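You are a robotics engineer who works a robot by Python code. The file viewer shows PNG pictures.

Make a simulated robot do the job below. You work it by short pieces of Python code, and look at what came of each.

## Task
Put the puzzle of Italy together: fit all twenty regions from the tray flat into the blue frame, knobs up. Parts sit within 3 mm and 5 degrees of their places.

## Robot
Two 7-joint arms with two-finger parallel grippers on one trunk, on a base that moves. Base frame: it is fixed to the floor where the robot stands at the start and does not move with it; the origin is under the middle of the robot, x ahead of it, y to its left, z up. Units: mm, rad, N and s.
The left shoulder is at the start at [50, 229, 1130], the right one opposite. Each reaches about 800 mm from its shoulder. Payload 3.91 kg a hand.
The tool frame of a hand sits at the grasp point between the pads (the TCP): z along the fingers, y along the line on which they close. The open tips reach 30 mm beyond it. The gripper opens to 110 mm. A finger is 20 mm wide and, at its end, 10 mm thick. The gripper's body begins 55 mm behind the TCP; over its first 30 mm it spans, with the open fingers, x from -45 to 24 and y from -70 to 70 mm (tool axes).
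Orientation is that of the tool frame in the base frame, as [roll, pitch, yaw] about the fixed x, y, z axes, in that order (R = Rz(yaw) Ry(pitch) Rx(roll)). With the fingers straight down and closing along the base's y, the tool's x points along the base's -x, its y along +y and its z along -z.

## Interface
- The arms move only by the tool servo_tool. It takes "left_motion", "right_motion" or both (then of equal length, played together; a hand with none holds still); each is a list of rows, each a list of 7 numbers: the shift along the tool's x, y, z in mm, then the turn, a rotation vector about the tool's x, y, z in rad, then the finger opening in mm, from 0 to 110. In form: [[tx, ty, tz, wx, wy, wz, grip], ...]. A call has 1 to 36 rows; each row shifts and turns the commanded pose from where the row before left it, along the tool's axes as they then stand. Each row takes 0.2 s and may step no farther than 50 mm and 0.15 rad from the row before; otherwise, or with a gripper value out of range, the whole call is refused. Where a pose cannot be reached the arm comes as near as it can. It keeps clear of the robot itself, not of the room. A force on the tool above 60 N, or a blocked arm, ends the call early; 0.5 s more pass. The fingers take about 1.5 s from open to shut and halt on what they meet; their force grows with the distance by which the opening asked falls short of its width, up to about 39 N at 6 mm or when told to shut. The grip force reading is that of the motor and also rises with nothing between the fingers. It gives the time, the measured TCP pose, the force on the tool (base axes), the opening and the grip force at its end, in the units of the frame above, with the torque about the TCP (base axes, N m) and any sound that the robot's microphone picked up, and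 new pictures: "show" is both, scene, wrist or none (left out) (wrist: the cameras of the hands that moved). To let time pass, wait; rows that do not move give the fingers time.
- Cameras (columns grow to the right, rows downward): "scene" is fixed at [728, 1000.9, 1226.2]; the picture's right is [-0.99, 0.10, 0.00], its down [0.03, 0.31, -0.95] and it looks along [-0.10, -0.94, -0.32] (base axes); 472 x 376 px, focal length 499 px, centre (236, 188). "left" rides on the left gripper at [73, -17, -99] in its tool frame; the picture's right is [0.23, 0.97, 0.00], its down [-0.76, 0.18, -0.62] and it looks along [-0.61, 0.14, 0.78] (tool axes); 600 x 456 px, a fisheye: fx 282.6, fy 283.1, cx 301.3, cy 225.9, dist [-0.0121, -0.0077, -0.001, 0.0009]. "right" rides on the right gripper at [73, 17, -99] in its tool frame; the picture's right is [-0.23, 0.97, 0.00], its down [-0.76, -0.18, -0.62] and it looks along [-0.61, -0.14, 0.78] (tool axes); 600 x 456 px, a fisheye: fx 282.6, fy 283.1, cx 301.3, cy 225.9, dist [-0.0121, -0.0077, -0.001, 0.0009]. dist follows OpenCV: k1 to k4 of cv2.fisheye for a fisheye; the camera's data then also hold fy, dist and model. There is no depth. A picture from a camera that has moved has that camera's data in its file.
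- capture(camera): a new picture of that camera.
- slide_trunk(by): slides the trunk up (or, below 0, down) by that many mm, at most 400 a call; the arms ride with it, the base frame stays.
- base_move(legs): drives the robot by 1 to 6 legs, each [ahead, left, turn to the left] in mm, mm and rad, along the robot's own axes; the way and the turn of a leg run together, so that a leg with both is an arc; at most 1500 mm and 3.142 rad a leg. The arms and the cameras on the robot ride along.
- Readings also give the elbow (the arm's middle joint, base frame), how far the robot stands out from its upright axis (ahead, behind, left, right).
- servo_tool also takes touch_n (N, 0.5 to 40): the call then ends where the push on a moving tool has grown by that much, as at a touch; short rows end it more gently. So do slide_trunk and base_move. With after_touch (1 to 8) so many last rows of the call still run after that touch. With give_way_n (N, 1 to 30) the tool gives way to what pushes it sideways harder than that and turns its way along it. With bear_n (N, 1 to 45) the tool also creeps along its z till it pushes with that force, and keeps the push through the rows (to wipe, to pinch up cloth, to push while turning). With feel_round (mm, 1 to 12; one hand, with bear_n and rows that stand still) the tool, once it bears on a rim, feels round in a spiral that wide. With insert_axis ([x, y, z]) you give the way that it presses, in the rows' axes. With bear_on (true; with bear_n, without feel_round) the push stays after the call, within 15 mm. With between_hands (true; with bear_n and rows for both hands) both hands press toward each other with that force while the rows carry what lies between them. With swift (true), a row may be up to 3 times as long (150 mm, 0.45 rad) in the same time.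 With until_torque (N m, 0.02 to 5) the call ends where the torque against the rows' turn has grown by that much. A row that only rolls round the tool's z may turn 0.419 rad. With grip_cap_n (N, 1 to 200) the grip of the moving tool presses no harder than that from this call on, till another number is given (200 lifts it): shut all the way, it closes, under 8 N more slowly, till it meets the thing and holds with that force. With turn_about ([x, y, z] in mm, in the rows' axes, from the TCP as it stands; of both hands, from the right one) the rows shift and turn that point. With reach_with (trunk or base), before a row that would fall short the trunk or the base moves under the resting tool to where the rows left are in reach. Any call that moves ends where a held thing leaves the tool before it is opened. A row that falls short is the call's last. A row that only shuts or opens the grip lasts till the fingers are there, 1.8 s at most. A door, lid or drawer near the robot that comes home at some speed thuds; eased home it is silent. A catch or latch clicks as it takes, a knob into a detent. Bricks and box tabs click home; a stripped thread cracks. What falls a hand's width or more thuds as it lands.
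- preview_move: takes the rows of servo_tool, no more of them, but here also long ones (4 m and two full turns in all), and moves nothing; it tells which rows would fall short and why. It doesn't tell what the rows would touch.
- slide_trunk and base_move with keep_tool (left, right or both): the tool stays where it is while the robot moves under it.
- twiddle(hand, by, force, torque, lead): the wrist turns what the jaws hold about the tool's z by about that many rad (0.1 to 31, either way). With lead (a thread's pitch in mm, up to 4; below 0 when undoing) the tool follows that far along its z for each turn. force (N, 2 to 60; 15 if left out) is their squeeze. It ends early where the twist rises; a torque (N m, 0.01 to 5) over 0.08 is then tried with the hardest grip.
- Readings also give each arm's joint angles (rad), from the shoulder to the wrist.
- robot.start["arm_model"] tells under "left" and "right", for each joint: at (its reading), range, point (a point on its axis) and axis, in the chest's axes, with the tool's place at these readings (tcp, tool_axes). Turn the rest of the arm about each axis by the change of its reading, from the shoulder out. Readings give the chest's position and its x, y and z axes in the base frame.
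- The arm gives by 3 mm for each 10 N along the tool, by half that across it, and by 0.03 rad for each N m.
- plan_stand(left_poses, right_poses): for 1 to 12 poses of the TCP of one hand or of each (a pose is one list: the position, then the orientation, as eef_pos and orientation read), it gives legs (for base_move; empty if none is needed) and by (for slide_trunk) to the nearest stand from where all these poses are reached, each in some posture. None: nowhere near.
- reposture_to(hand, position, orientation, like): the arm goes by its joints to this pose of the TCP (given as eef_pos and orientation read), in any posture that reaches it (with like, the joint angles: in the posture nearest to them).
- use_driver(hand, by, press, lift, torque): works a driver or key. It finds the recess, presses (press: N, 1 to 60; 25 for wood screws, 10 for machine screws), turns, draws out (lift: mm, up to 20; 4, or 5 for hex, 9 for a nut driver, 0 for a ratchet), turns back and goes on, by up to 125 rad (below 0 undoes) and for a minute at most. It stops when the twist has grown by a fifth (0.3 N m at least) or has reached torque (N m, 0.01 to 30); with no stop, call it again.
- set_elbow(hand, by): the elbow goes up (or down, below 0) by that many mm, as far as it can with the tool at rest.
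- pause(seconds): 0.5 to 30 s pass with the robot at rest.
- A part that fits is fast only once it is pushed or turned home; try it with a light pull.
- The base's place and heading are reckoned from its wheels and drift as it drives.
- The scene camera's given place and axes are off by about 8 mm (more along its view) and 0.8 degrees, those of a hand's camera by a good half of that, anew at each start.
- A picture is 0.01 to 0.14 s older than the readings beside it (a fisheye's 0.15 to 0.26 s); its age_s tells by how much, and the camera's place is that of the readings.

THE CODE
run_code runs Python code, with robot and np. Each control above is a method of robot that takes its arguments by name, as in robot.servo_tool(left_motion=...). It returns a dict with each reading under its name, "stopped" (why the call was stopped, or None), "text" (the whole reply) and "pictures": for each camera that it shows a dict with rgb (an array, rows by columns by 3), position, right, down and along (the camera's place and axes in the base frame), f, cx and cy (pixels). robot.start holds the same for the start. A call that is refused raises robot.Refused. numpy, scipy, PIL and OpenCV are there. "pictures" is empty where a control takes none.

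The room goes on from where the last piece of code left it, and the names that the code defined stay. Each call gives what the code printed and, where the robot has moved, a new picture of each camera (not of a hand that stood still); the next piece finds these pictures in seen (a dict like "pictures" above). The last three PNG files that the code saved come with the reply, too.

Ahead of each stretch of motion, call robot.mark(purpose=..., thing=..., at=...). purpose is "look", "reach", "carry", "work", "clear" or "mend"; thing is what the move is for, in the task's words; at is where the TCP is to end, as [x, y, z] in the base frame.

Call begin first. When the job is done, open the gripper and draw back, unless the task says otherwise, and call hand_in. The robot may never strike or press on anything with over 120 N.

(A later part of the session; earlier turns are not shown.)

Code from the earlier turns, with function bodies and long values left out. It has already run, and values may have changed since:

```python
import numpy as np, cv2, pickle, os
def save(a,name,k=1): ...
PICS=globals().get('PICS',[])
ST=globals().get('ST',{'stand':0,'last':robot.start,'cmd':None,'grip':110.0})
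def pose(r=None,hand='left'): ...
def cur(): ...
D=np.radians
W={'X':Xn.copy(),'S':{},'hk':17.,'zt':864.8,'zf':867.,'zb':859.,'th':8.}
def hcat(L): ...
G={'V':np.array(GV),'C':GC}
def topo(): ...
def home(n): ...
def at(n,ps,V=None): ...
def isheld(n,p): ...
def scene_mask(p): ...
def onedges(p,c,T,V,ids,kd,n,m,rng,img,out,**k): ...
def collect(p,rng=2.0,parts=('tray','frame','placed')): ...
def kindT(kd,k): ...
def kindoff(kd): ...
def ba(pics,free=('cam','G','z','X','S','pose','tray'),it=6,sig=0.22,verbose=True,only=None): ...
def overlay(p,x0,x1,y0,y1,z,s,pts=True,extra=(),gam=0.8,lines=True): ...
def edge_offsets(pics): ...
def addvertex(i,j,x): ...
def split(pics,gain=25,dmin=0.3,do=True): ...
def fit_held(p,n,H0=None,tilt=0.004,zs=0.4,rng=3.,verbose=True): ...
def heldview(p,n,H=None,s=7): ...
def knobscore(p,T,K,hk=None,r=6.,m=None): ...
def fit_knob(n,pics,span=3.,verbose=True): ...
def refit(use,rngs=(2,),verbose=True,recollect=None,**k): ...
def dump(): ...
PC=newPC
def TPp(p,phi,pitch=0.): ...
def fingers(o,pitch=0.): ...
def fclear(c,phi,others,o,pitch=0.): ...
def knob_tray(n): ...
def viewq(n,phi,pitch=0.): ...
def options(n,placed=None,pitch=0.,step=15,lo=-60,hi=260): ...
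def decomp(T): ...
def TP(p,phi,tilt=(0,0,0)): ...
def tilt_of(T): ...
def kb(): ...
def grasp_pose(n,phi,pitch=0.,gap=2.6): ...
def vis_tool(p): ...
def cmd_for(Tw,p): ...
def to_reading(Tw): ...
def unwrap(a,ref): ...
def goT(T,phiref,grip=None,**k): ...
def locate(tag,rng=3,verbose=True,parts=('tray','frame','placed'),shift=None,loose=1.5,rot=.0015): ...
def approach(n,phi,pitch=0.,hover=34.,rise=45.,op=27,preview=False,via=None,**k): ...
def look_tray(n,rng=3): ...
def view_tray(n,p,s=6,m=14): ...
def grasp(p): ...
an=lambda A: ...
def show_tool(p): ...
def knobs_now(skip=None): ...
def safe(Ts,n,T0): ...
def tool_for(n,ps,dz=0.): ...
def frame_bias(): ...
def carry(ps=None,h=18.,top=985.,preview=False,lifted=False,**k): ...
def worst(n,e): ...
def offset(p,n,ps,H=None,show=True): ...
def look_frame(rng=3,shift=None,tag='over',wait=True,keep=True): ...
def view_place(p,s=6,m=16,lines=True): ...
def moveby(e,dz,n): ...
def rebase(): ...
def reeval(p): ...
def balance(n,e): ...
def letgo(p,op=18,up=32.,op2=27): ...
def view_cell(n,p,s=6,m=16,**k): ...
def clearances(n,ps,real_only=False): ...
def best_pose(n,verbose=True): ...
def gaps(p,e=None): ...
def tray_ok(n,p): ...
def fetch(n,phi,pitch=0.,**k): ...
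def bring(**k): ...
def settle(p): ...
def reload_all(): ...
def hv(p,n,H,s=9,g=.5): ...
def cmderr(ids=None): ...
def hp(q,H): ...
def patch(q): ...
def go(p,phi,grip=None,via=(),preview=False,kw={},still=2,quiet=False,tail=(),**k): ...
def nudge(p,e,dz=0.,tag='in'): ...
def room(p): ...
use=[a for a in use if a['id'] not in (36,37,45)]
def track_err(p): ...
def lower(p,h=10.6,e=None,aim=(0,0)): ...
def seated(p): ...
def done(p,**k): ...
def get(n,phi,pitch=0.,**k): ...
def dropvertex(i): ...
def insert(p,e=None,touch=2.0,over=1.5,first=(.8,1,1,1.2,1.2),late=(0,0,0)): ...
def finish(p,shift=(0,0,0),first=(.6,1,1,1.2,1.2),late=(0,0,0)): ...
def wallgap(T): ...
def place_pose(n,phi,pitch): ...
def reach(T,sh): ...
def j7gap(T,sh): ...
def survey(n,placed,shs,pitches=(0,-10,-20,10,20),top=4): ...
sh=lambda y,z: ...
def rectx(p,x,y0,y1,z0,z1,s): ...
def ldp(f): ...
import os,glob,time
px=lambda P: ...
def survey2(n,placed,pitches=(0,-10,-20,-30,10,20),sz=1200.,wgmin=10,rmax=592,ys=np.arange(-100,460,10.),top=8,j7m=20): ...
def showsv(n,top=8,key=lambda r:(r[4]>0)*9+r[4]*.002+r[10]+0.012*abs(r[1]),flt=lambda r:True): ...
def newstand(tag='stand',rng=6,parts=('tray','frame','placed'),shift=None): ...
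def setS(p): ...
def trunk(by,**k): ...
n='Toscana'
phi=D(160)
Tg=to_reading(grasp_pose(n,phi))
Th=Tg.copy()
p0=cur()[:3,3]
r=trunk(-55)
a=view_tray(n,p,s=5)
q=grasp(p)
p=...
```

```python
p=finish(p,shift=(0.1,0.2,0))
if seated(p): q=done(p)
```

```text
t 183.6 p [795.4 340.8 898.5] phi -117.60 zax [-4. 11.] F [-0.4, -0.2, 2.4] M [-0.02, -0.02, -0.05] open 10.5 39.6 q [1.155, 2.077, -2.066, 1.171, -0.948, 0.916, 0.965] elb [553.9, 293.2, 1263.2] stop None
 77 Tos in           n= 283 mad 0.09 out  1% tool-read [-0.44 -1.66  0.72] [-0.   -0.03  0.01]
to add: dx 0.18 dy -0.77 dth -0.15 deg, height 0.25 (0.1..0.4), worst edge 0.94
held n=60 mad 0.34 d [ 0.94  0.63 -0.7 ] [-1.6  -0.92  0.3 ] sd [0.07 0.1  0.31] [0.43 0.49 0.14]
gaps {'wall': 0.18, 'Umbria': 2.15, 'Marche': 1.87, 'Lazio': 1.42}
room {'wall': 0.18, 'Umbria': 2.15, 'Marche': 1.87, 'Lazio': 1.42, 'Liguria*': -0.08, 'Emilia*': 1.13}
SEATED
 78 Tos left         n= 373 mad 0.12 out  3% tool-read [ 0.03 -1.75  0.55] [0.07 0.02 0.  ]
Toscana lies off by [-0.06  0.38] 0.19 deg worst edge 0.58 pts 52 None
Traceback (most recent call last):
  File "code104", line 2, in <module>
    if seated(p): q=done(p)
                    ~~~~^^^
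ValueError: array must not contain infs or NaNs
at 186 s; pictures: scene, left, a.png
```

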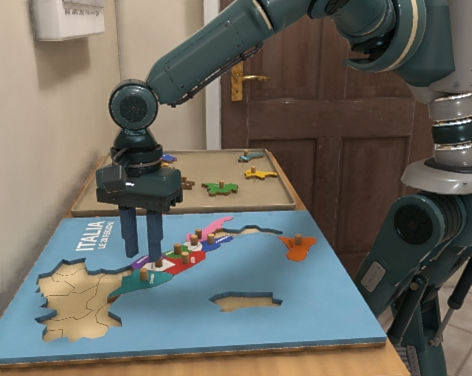

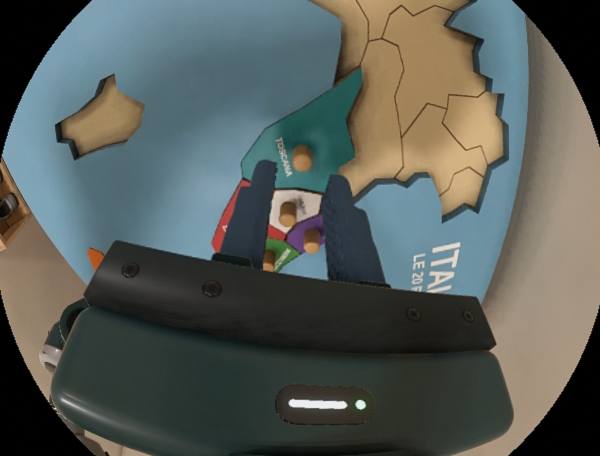

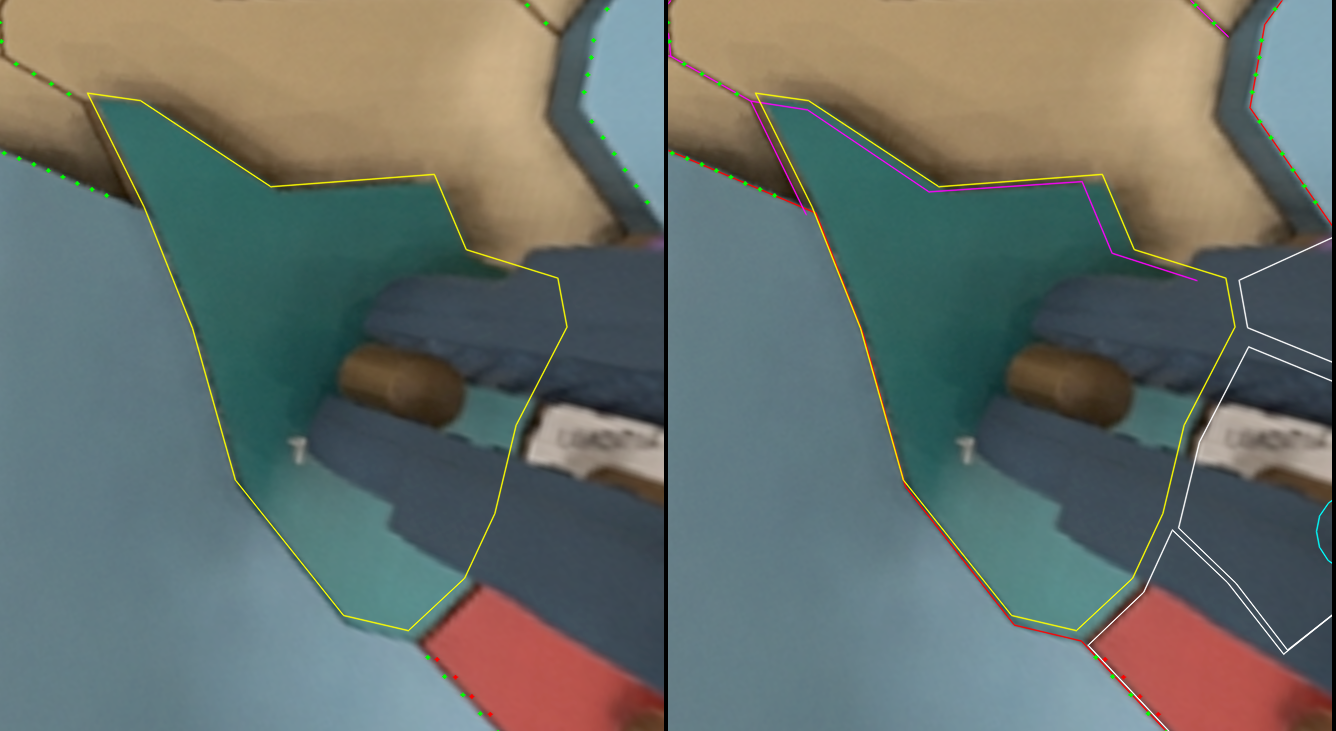

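```python
print(np.isnan(G['V']).sum(),[p['id'] for p in use if np.isnan(p['Tc']).any()],[k for k in PC if np.isnan(PC[k]['tray']).any() or np.isnan(PC[k].get('pose',np.zeros(3))).any()],W['S'])
for n in ['Liguria','Toscana']: print(n,[(i,*G['V'][i].round(1).tolist()) for i in G['C'][n]])
for (i,j),k in G['E'].items():
    L=np.linalg.norm(G['V'][i]-G['V'][j])
    if L<4: print(i,j,k,round(L,2))
for p in use:
    if any(not np.isfinite(o[4:9]).all() for o in p['obs']) or not np.isfinite(p['rays']).all(): print('bad obs',p['id'])
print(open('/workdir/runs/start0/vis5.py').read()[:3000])
```

```text
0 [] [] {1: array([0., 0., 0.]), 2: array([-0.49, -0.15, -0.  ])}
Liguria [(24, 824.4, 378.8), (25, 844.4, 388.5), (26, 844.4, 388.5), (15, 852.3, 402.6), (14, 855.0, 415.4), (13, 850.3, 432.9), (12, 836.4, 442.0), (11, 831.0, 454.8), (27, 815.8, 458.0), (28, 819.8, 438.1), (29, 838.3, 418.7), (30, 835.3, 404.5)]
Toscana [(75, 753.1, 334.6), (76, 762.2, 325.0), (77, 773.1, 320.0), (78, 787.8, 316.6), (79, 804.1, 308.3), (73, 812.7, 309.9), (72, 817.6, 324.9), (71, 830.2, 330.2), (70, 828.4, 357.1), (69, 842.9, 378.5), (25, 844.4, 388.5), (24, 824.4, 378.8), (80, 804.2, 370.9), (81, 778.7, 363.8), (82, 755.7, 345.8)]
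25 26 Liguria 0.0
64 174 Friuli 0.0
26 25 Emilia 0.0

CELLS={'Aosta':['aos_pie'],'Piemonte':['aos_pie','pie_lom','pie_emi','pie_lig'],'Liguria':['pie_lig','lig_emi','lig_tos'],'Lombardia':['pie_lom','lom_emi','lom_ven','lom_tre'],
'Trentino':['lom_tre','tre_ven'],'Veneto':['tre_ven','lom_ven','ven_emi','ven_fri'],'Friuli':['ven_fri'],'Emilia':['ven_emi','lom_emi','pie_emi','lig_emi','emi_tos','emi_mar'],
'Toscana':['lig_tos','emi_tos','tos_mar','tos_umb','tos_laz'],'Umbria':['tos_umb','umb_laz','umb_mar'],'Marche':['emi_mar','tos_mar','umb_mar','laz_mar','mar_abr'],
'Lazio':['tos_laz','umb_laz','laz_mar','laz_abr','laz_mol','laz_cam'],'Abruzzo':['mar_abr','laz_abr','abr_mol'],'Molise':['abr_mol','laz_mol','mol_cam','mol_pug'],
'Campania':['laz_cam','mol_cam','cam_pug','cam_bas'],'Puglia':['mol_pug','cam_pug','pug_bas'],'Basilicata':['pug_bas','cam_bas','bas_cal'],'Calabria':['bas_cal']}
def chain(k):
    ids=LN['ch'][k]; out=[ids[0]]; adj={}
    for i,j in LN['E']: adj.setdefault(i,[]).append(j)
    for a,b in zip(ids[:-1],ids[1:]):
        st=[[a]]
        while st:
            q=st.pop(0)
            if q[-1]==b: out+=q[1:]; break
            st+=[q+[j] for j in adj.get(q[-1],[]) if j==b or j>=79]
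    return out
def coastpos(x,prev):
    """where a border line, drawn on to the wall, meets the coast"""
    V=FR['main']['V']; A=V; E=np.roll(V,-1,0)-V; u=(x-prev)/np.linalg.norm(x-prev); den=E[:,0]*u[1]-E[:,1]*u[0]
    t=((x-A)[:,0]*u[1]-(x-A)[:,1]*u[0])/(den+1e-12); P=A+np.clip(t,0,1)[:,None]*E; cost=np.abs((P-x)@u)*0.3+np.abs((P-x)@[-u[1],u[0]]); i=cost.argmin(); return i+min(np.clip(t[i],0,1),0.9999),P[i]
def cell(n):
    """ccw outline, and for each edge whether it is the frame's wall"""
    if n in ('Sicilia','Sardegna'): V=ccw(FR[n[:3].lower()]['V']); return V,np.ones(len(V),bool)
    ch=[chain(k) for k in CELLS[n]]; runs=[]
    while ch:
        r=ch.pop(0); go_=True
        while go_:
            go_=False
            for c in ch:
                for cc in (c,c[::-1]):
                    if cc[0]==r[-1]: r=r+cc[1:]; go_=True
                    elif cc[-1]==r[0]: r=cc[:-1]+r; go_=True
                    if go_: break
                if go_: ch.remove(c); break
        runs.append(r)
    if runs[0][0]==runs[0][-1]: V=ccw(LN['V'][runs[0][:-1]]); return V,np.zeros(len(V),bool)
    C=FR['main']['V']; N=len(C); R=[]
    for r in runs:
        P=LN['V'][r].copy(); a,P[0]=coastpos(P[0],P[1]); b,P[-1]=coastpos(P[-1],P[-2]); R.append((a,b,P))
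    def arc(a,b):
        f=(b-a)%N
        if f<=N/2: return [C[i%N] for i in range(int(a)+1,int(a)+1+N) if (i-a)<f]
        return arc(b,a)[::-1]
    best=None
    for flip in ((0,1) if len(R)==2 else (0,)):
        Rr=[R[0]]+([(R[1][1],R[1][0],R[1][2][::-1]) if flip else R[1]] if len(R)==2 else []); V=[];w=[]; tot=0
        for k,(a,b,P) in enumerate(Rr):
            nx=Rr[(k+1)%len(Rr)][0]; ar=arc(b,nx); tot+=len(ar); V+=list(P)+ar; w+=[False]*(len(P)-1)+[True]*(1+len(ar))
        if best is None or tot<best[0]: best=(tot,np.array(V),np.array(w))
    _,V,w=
at 186 s; pictures: none, as the robot has not moved
```

```python
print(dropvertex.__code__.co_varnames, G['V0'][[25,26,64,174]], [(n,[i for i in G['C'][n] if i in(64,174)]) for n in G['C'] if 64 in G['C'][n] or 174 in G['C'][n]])
print([(i,*G['V'][i].round(1).tolist()) for i in G['C']['Friuli']])
import subprocess; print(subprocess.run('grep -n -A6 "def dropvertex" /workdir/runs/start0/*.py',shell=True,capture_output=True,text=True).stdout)
p=PICS[78]; save(overlay(p,790,965,240,490,W['zf'],6,pts=False),'a.png'); save(overlay(PICS[76],790,965,240,490,W['zf'],6,pts=False,lines=False),'b.png')
```

```text
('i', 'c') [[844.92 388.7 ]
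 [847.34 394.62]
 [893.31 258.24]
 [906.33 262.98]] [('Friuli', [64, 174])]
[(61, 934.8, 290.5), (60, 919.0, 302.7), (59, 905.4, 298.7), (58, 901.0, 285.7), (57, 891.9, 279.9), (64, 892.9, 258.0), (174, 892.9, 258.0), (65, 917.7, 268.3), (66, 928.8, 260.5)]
at 186 s; pictures: a.png, b.png
```

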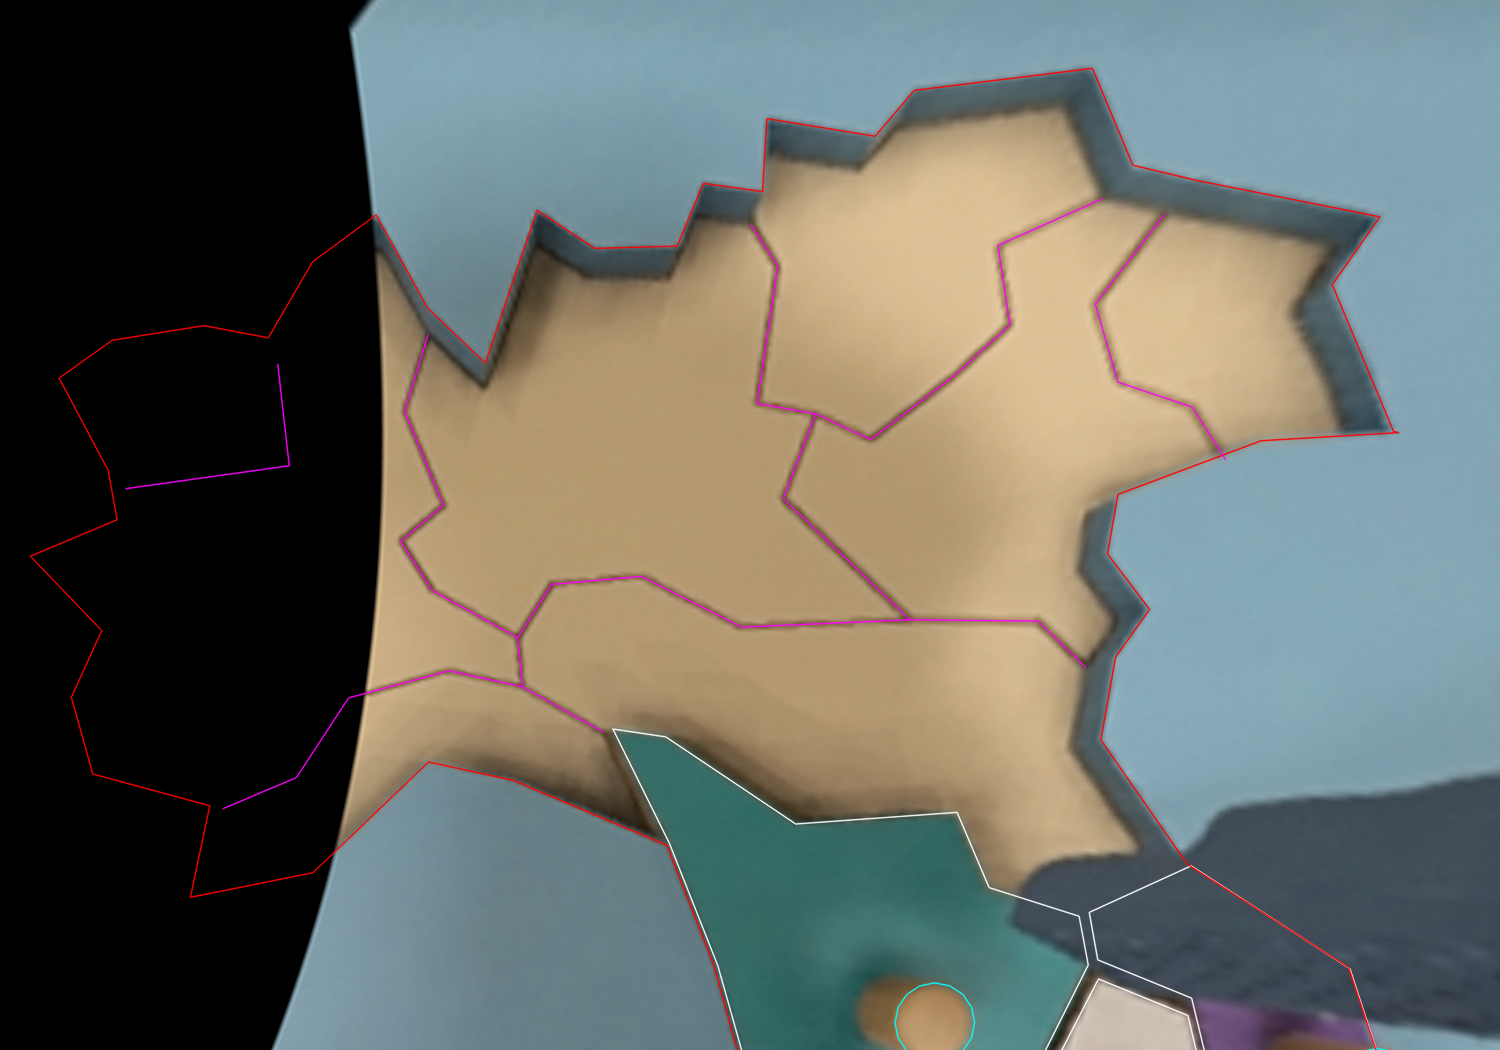

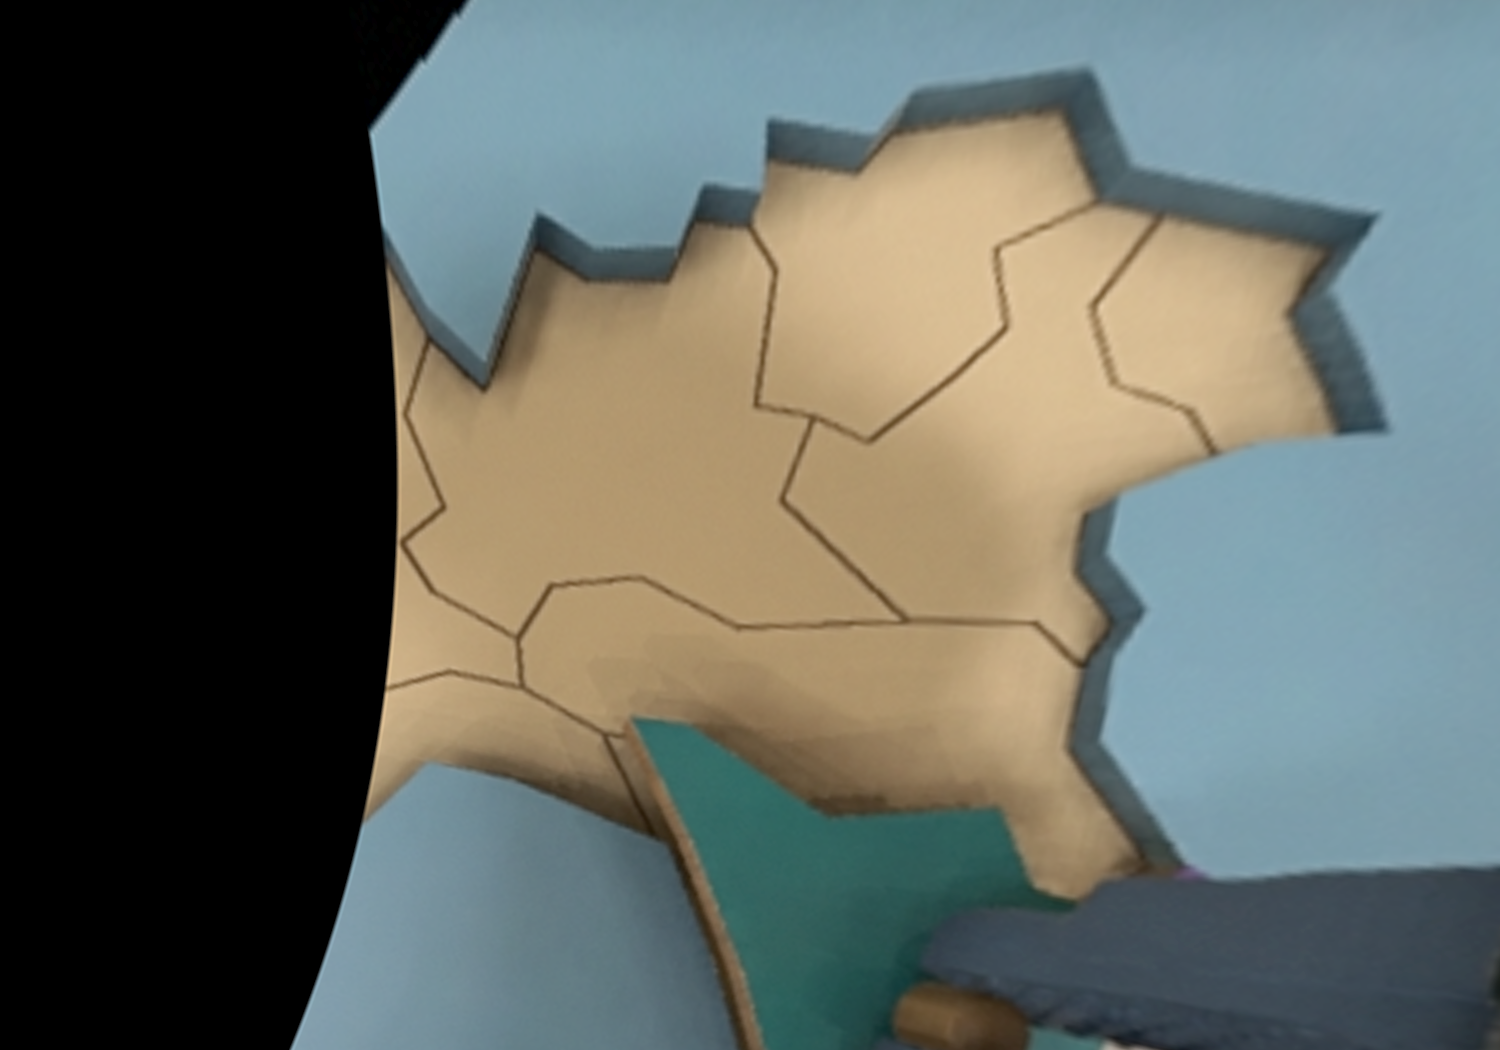

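```python
src='''
def prune(dev=0.13,do=True):
    cnt=0
    while True:
        nb={}
        for (a,b) in G['E']: nb.setdefault(a,set()).add(b); nb.setdefault(b,set()).add(a)
        L=[]
        for i,s in nb.items():
            if len(s)!=2: continue
            a,b=[G['V'][j] for j in s]; x=G['V'][i]; u=(b-a)/np.linalg.norm(b-a); d=abs((x-a)@[-u[1],u[0]]); m=min(np.linalg.norm(x-a),np.linalg.norm(x-b))
            if d<dev or m<1.2: L.append((d,i,m))
        if not L: break
        d,i,m=min(L); print('drop',i,G['V'][i].round(1),'dev %.2f near %.1f'%(d,m),[n for n in G['C'] if i in G['C'][n]]); cnt+=1
        if not do: break
        for c in G['C'].values():
            if i in c: c.remove(i)
        topo()
    return cnt
'''
open('/workdir/runs/start0/sd.py','a').write(src); exec(src)
prune(); t=time.time(); refit(use,(2,),verbose=4,it=5); print(time.time()-t); print(split(use,do=False)); prune(do=False)
print({k[:3]:(*(PC[k]['pose']-home(k))[:2].round(1).tolist(),round(float(np.degrees(PC[k]['pose'][2])),1)) for k in ST['placed']}); dump()
```

```text
drop 64 [892.9 258. ] dev 0.00 near 0.0 ['Friuli']
drop 26 [844.4 388.5] dev 0.00 near 0.0 ['Liguria', 'Emilia']
 75 Tos over         n= 297 mad 0.09 out  3% tool-read [ 0.26  0.3  -0.37] [-0.02  0.05  0.  ]
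 76 Tos low          n= 286 mad 0.08 out  1% tool-read [ 0.34 -1.17 -0.12] [-0.04  0.01  0.03]
 77 Tos in           n= 281 mad 0.07 out  1% tool-read [-0.38 -0.44  0.67] [-0.   -0.04  0.01]
 78 Tos left         n= 371 mad 0.10 out  2% tool-read [ 0.09 -0.53  0.55] [0.07 0.01 0.  ]
X [ 1.76  0.47 -3.68] [ 0.   -0.33 -0.09] {'zt': 864.11, 'zf': 865.91, 'zb': 858.12, 'th': 8.81, 'dp': 0.6, 'dw': 0.23}
46.36148738861084
split None Friuli [905.6 263.4] dev 0.73 gain 60 n 114
1
{'Sic': (-0.2, 0.4, -0.0), 'Pug': (-0.1, -0.3, 0.1), 'Cam': (-0.2, -0.6, 0.3), 'Laz': (-0.4, 0.4, -0.1), 'Mol': (-0.9, 0.4, -1.3), 'Abr': (-0.3, 0.8, 0.6), 'Mar': (0.4, 0.1, -0.3), 'Umb': (-1.4, -0.2, -0.4), 'Tos': (-0.0, 0.4, 0.2)}
at 186 s; pictures: none, as the robot has not moved
```

```python
G['V0'][174]=G['V'][174]; split(use); refit(use,(2,),verbose=1,it=4); prune(do=False)
print([(i,*G['V'][i].round(1).tolist()) for i in G['C']['Friuli']])
options('Basilicata',lo=60,hi=160,step=10); best_pose('Basilicata'); best_pose('Calabria')
save(hcat([view_tray('Basilicata',PICS[k],s=8) for k in (73,74,54)]),'a.png')
```

```text
split None Friuli [905.6 263.4] dev 0.73 gain 60 n 114
 78 Tos left         n= 369 mad 0.10 out  3% tool-read [ 0.09 -0.51  0.55] [ 0.06  0.01 -0.  ]
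X [ 1.76  0.46 -3.69] [ 0.   -0.33 -0.1 ] {'zt': 864.11, 'zf': 865.91, 'zb': 858.12, 'th': 8.81, 'dp': 0.6, 'dw': 0.24}
[(61, 935.0, 291.2), (60, 919.2, 303.3), (59, 905.6, 299.4), (58, 901.2, 286.3), (57, 892.1, 280.5), (174, 893.2, 259.1), (175, 905.1, 263.1), (65, 917.7, 269.1), (66, 929.1, 261.1)]
Basilicata tray [ 774. -226.] place [667. 186.] turn 158
  pick   60 place  218 | room tray  25.6 frame  31.8 | seen 0.51 err 0.48
  pick   70 place  228 | room tray  28.1 frame  30.0 | seen 0.53 err 0.47
  pick   80 place  238 | room tray  31.5 frame  26.9 | seen 0.54 err 0.45
  pick   90 place  248 | room tray  35.4 frame  24.4 | seen 0.57 err 0.43
  pick  100 place  258 | room tray  38.2 frame  22.8 | seen 0.57 err 0.42
  pick  110 place  268 | room tray  40.7 frame  22.3 | seen 0.61 err 0.39
  pick  120 place  278 | room tray  39.2 frame  22.9 | seen 0.60 err 0.40
  pick  130 place  288 | room tray  36.8 frame  24.3 | seen 0.56 err 0.40
  pick  140 place  298 | room tray  33.1 frame  24.1 | seen 0.51 err 0.42
  pick  150 place  308 | room tray  29.4 frame  23.4 | seen 0.49 err 0.43
aim [ 0.19 -0.36] 0.33 deg {'wall': np.float64(0.62), 'Calabria*': np.float64(0.87), 'Puglia': np.float64(0.96), 'Campania': np.float64(0.79)}
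aim [0.09 0.01] 0.06 deg {'wall': np.float64(0.75), 'Basilicata*': np.float64(1.09)}
at 186 s; pictures: a.png
```

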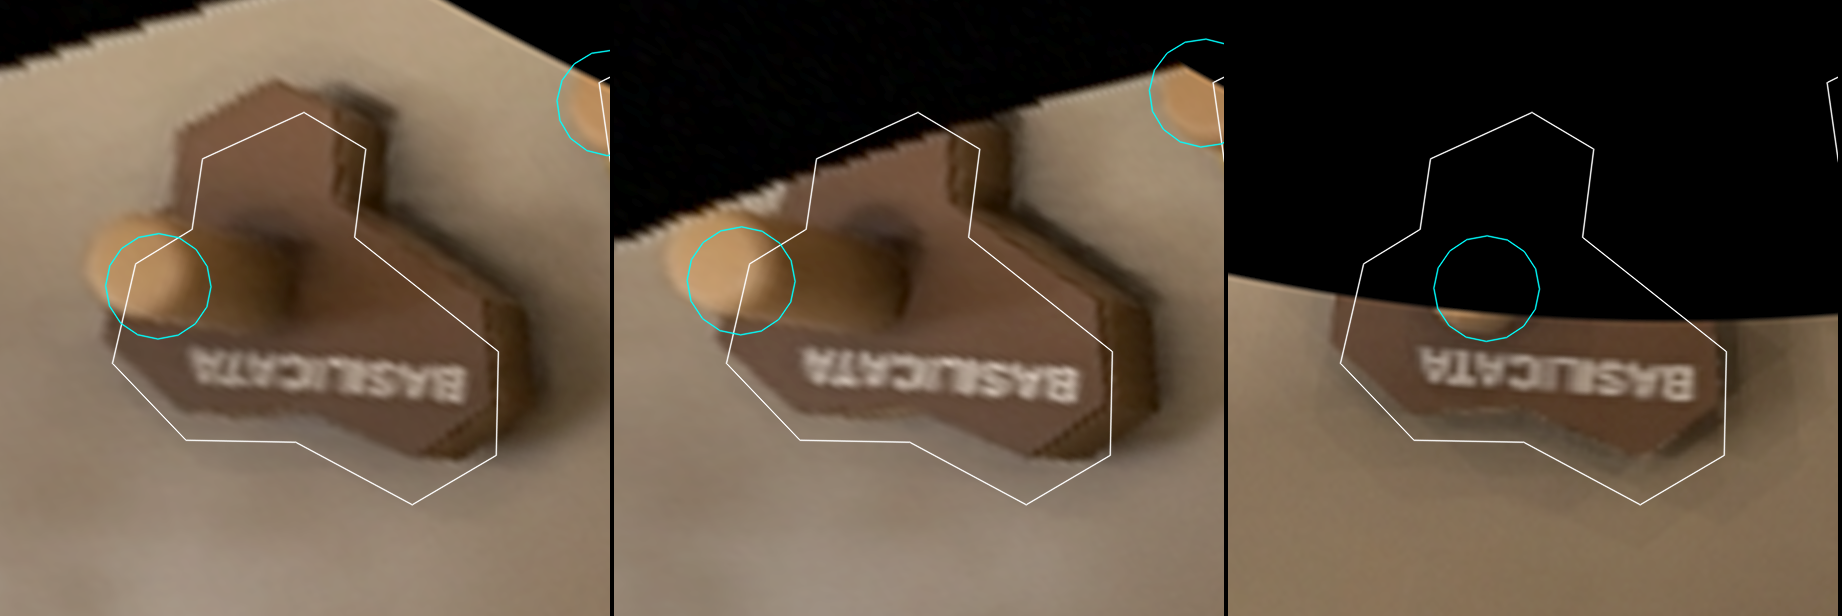

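```python
n='Basilicata'; d=PC[n]; d['tray']=d['tray']+[4.4,1.3,D(4.3)]; d.pop('rough',None); d['from']=73
ps=[PICS[73],PICS[74]]
for rg in (2.5,2):
    for p in ps: collect(p,rg)
    ba(ps,free=('tray',),only=[n],verbose=False)
fit_knob(n,[PICS[73],PICS[74]],span=4); print(d['tray'],knob_tray(n),d['K'],d['K0'])
save(hcat([view_tray(n,PICS[k],s=8) for k in (73,74,54)]),'a.png'); print(approach(n,D(110),preview=True))
```

```text
Basilicata knob moved [ 1.69 -1.14] pics [73]
[ 777.71 -221.6     3.59] [ 776.67 -223.91] [668.3  184.76] [666.36 183.12]
every row is in reach 25
None
at 186 s; pictures: scene, a.png
```

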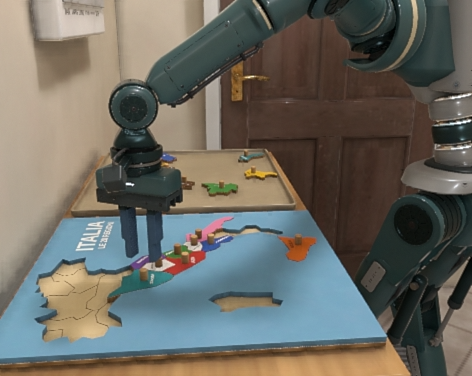

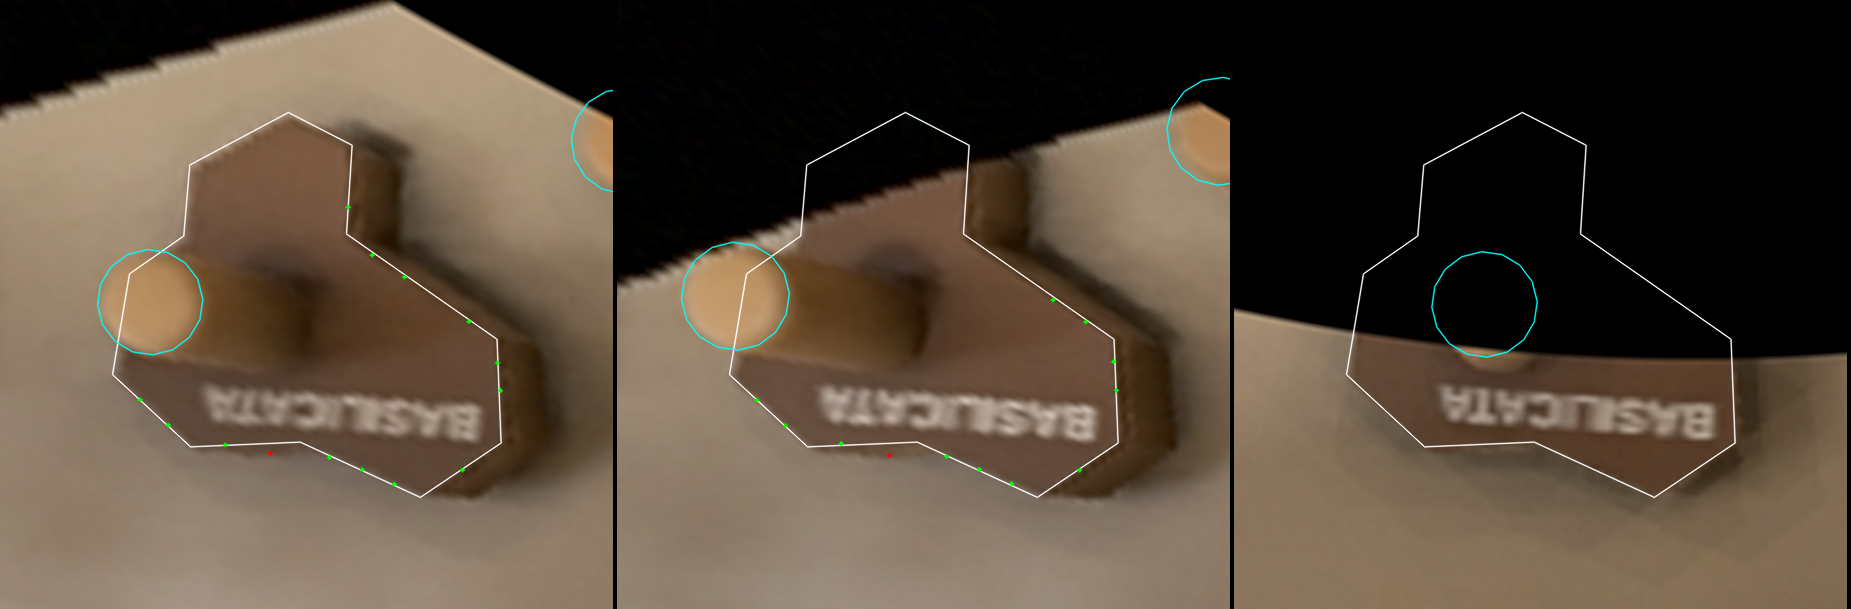

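```python
q=get('Basilicata',110)
```

```text
every row is in reach 25
t 191.5 p [ 776.2 -218.5  926.3] phi 109.98 zax [3. 4.] F [0.1, 0.2, 0.8] M [0.02, 0.01, -0.01] open 27.4 0.0 q [1.04, 1.127, -1.141, 1.417, -1.782, 1.484, 0.08] elb [678.2, 62.7, 1146.5] stop None
  err [-0.16  1.75  0.03] [ 0.25 -0.19 -0.1 ] rows 25
 79 Bas over         n= 217 mad 0.26 out  7% tool-read [0.31 0.3  0.03] [ 0.14  0.1  -0.01]
Basilicata knob moved [-0.26  0.17] pics [79]
tray pose moved [-0.27 -0.09] 1.21 knob [ 0.09 -0.15] pts 23
to go [ -0.45  -1.74 -30.18] [-0.25  0.1   0.06]
tray fit 23 good 0.91
t 193.9 p [ 774.8 -221.8  897.8] phi 109.98 zax [1. 4.] F [-0.4, -0.4, 0.6] M [0.02, 0.0, 0.0] open 27.4 0.0 q [0.995, 1.1, -1.159, 1.379, -1.799, 1.419, 0.075] elb [678.0, 54.2, 1135.8] stop None
  err [-1.1   0.19  1.71] [ 0.47 -0.18 -0.16] rows 8
t 195.1 p [ 774.9 -221.5  897.8] phi 109.98 zax [ 2. -4.] F [0.6, 0.8, 0.2] M [0.0, 0.02, -0.02] open 10.6 39.2 q [0.99, 1.105, -1.155, 1.384, -1.796, 1.41, 0.075] elb [675.9, 58.6, 1137.3] stop None
 80 Bas grip         n= 208 mad 0.28 out 11% tool-read [ 0.05  0.41 -0.45] [0.07 0.02 0.05]
held n=15 mad 0.21 d [1.09 0.53 0.33] [ 0.01 -0.03 -0.81] sd [0.16 0.29 0.2 ] [0.17 0.17 0.84]
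knob in tool [0.76 0.04 0.  ]
 80 Bas grip         n= 208 mad 0.14 out  1% tool-read [ 0.02  0.37 -0.43] [0.03 0.01 0.05]
X [ 1.73  0.46 -3.69] [ 0.   -0.33 -0.1 ] {'zt': 864.11, 'zf': 865.93, 'zb': 858.14, 'th': 8.81, 'dp': 0.6, 'dw': 0.24}
held n=14 mad 0.22 d [1.   0.48 0.08] [ 0.01 -0.01 -0.88] sd [0.15 0.29 0.11] [0.11 0.11 0.8 ]
at 195 s; pictures: scene, left, a.png
```

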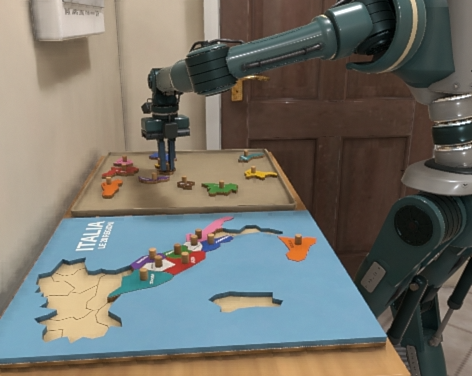

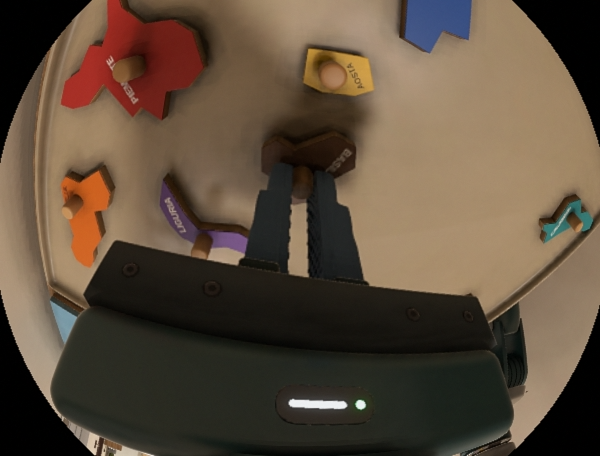

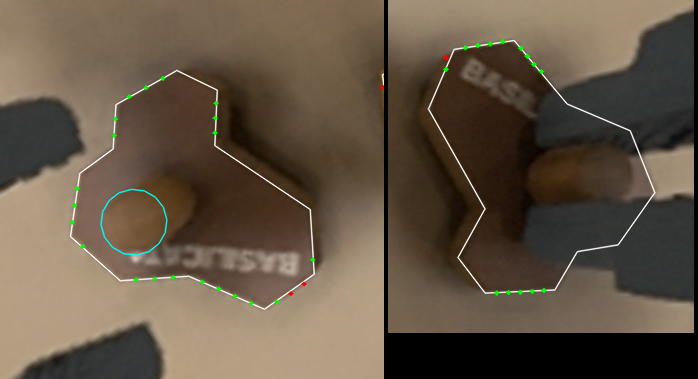

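```python
p=bring()
if p is not None: save(hcat([heldview(p,'Basilicata',H=p['H'],s=12),view_place(p,s=8)]),'a.png')
```

```text
every row is in reach 29 clear of knobs (np.float64(11.3), 24, np.float64(11.3), np.float64(7.7)) top z 974
t 201.0 p [666.8 181.9 920.5] phi -94.97 zax [3. 7.] F [-0.1, -0.4, 0.3] M [-0.01, 0.02, -0.02] open 10.6 39.3 q [0.922, 2.32, -1.82, 2.096, -1.517, 0.728, 2.232] elb [504.0, 302.3, 1332.3] stop None
  err [-0.98 -0.81  2.5 ] [ 0.11 -0.15  0.1 ] rows 29
 81 Bas over         n= 424 mad 0.20 out  3% tool-read [ 0.04 -0.25 -0.06] [-0.08  0.05 -0.07]
held n=35 mad 0.17 d [ 0.24 -0.27  0.07] [0.02 0.01 0.88] sd [0.06 0.06 0.11] [0.11 0.11 0.18]
to add: dx 0.81 dy 0.24 dth -0.50 deg, height 20.38, worst edge 0.98
 81 Bas over         n= 424 mad 0.17 out  3% tool-read [ 0.04 -0.26 -0.04] [-0.05  0.05 -0.06]
X [ 1.73  0.45 -3.69] [ 0.   -0.33 -0.1 ] {'zt': 864.11, 'zf': 865.93, 'zb': 858.15, 'th': 8.84, 'dp': 0.6, 'dw': 0.24}
held n=14 mad 0.23 d [0.98 0.54 0.08] [ 0.01 -0.01 -0.95] sd [0.15 0.29 0.11] [0.11 0.11 0.8 ]
aim [ 0.2  -0.37] 0.32 deg {'wall': np.float64(0.64), 'Calabria*': np.float64(0.88), 'Puglia': np.float64(0.97), 'Campania': np.float64(0.81)}
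held n=35 mad 0.16 d [ 0.25 -0.3   0.08] [0.02 0.01 0.98] sd [0.06 0.06 0.11] [0.11 0.11 0.18]
to add: dx 0.82 dy 0.22 dth -0.46 deg, height 20.37, worst edge 0.97
at 202 s; pictures: scene, left, b.png, a.png
```

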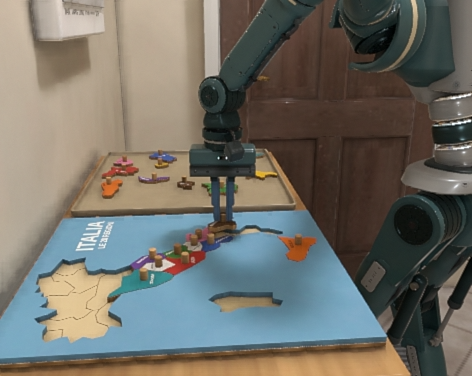

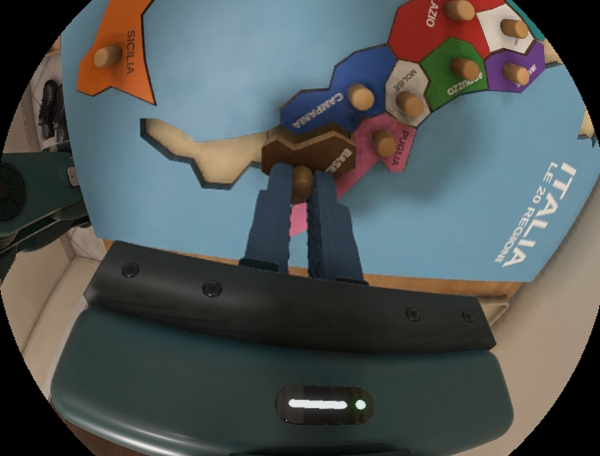

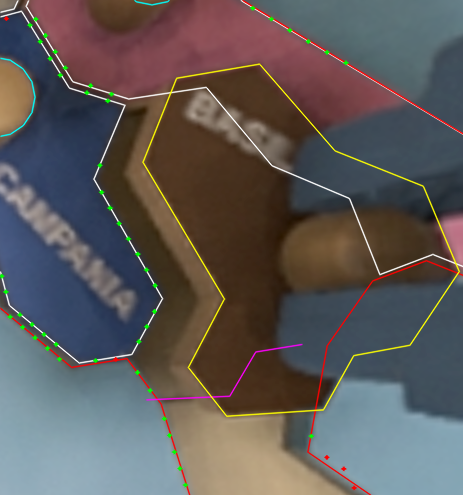

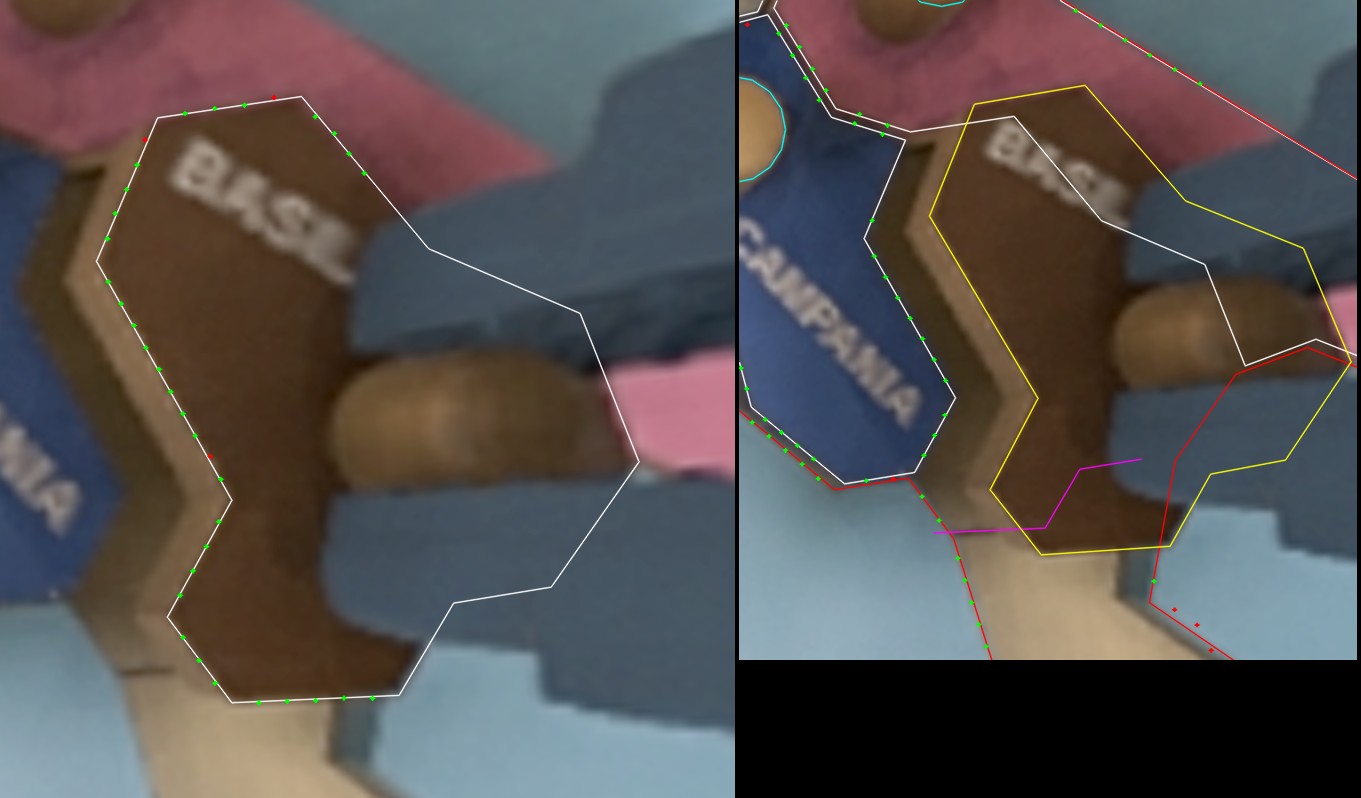

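```python
def adopt(p):
    J=ST['job']; PC[J['n']]['H']=p['H']; J['des']={}; reeval(p)
adopt(p); p=lower(p); room(p)
```

```text
held n=35 mad 0.15 d [-0.    0.03  0.06] [0.02 0.01 0.  ] sd [0.06 0.06 0.11] [0.11 0.11 0.18]
to add: dx 0.68 dy 0.37 dth -0.95 deg, height 20.44, worst edge 0.99
play now [-0.07 -1.04] 0.1
 82 Bas low          n= 404 mad 0.18 out  1% tool-read [-0.42  0.1   0.16] [-0.04 -0.01  0.06]
held n=30 mad 0.12 d [-0.05 -0.07  0.07] [ 0.02  0.   -0.16] sd [0.06 0.07 0.11] [0.11 0.11 0.23]
to add: dx 0.48 dy -0.62 dth 0.08 deg, height 11.03, worst edge 0.79
asked [ 0.65 -0.15] -0.87 got [0.2  0.99] -1.03
gaps {'wall': 0.46, 'Puglia': 1.37, 'Campania': 0.24}
room {'wall': 0.46, 'Calabria*': 0.86, 'Puglia': 1.37, 'Campania': 0.24}
at 203 s; pictures: scene, left, b.png
```

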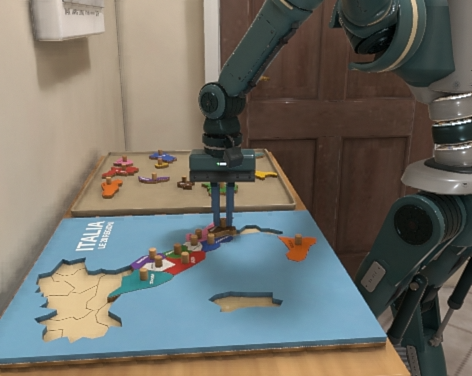

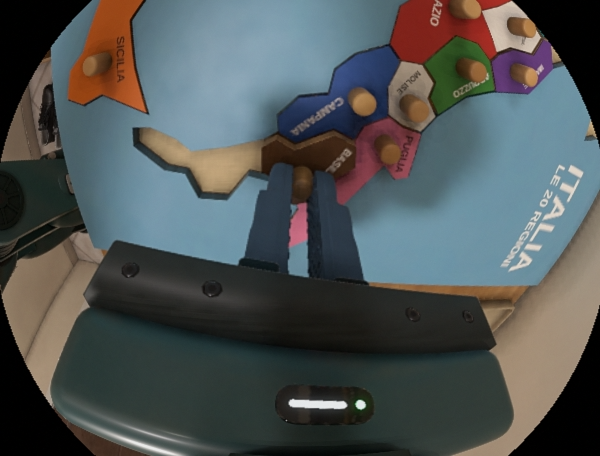

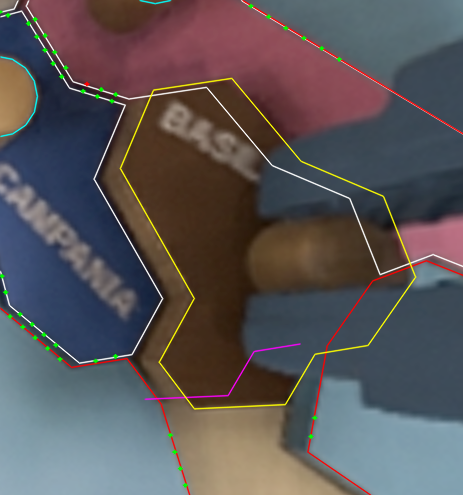

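```python
p=finish(p,shift=(0.35,-0.55,0))
if seated(p): q=done(p)
```

```text
t 204.9 p [667.8 181.9 906.8] phi -96.06 zax [2. 9.] F [0.4, 0.4, -0.1] M [0.02, -0.01, 0.0] open 10.6 39.0 q [0.922, 2.281, -1.854, 2.075, -1.545, 0.695, 2.238] elb [513.9, 296.3, 1328.0] stop stopped in row 6 (left hand): the force on the tool changed by as much as was asked; the commanded pose now lies on the row's line, as far along as the tool got
 83 Bas in           n= 393 mad 0.20 out  6% tool-read [ 0.15 -0.02  0.11] [-0.06 -0.05  0.08]
to add: dx -0.37 dy 0.50 dth 0.02 deg, height 7.25 (7.2..7.4), worst edge 0.62
held n=32 mad 0.17 d [-0.01  0.11  0.4 ] [ 0.3   0.23 -0.02] sd [0.06 0.12 0.27] [0.54 0.49 0.31]
gaps {'wall': 0.43, 'Puglia': 0.46, 'Campania': 1.11}
room {'wall': 0.43, 'Calabria*': 0.64, 'Puglia': 0.46, 'Campania': 1.11}
NOT SEATED
at 205 s; pictures: scene, left, a.png
```

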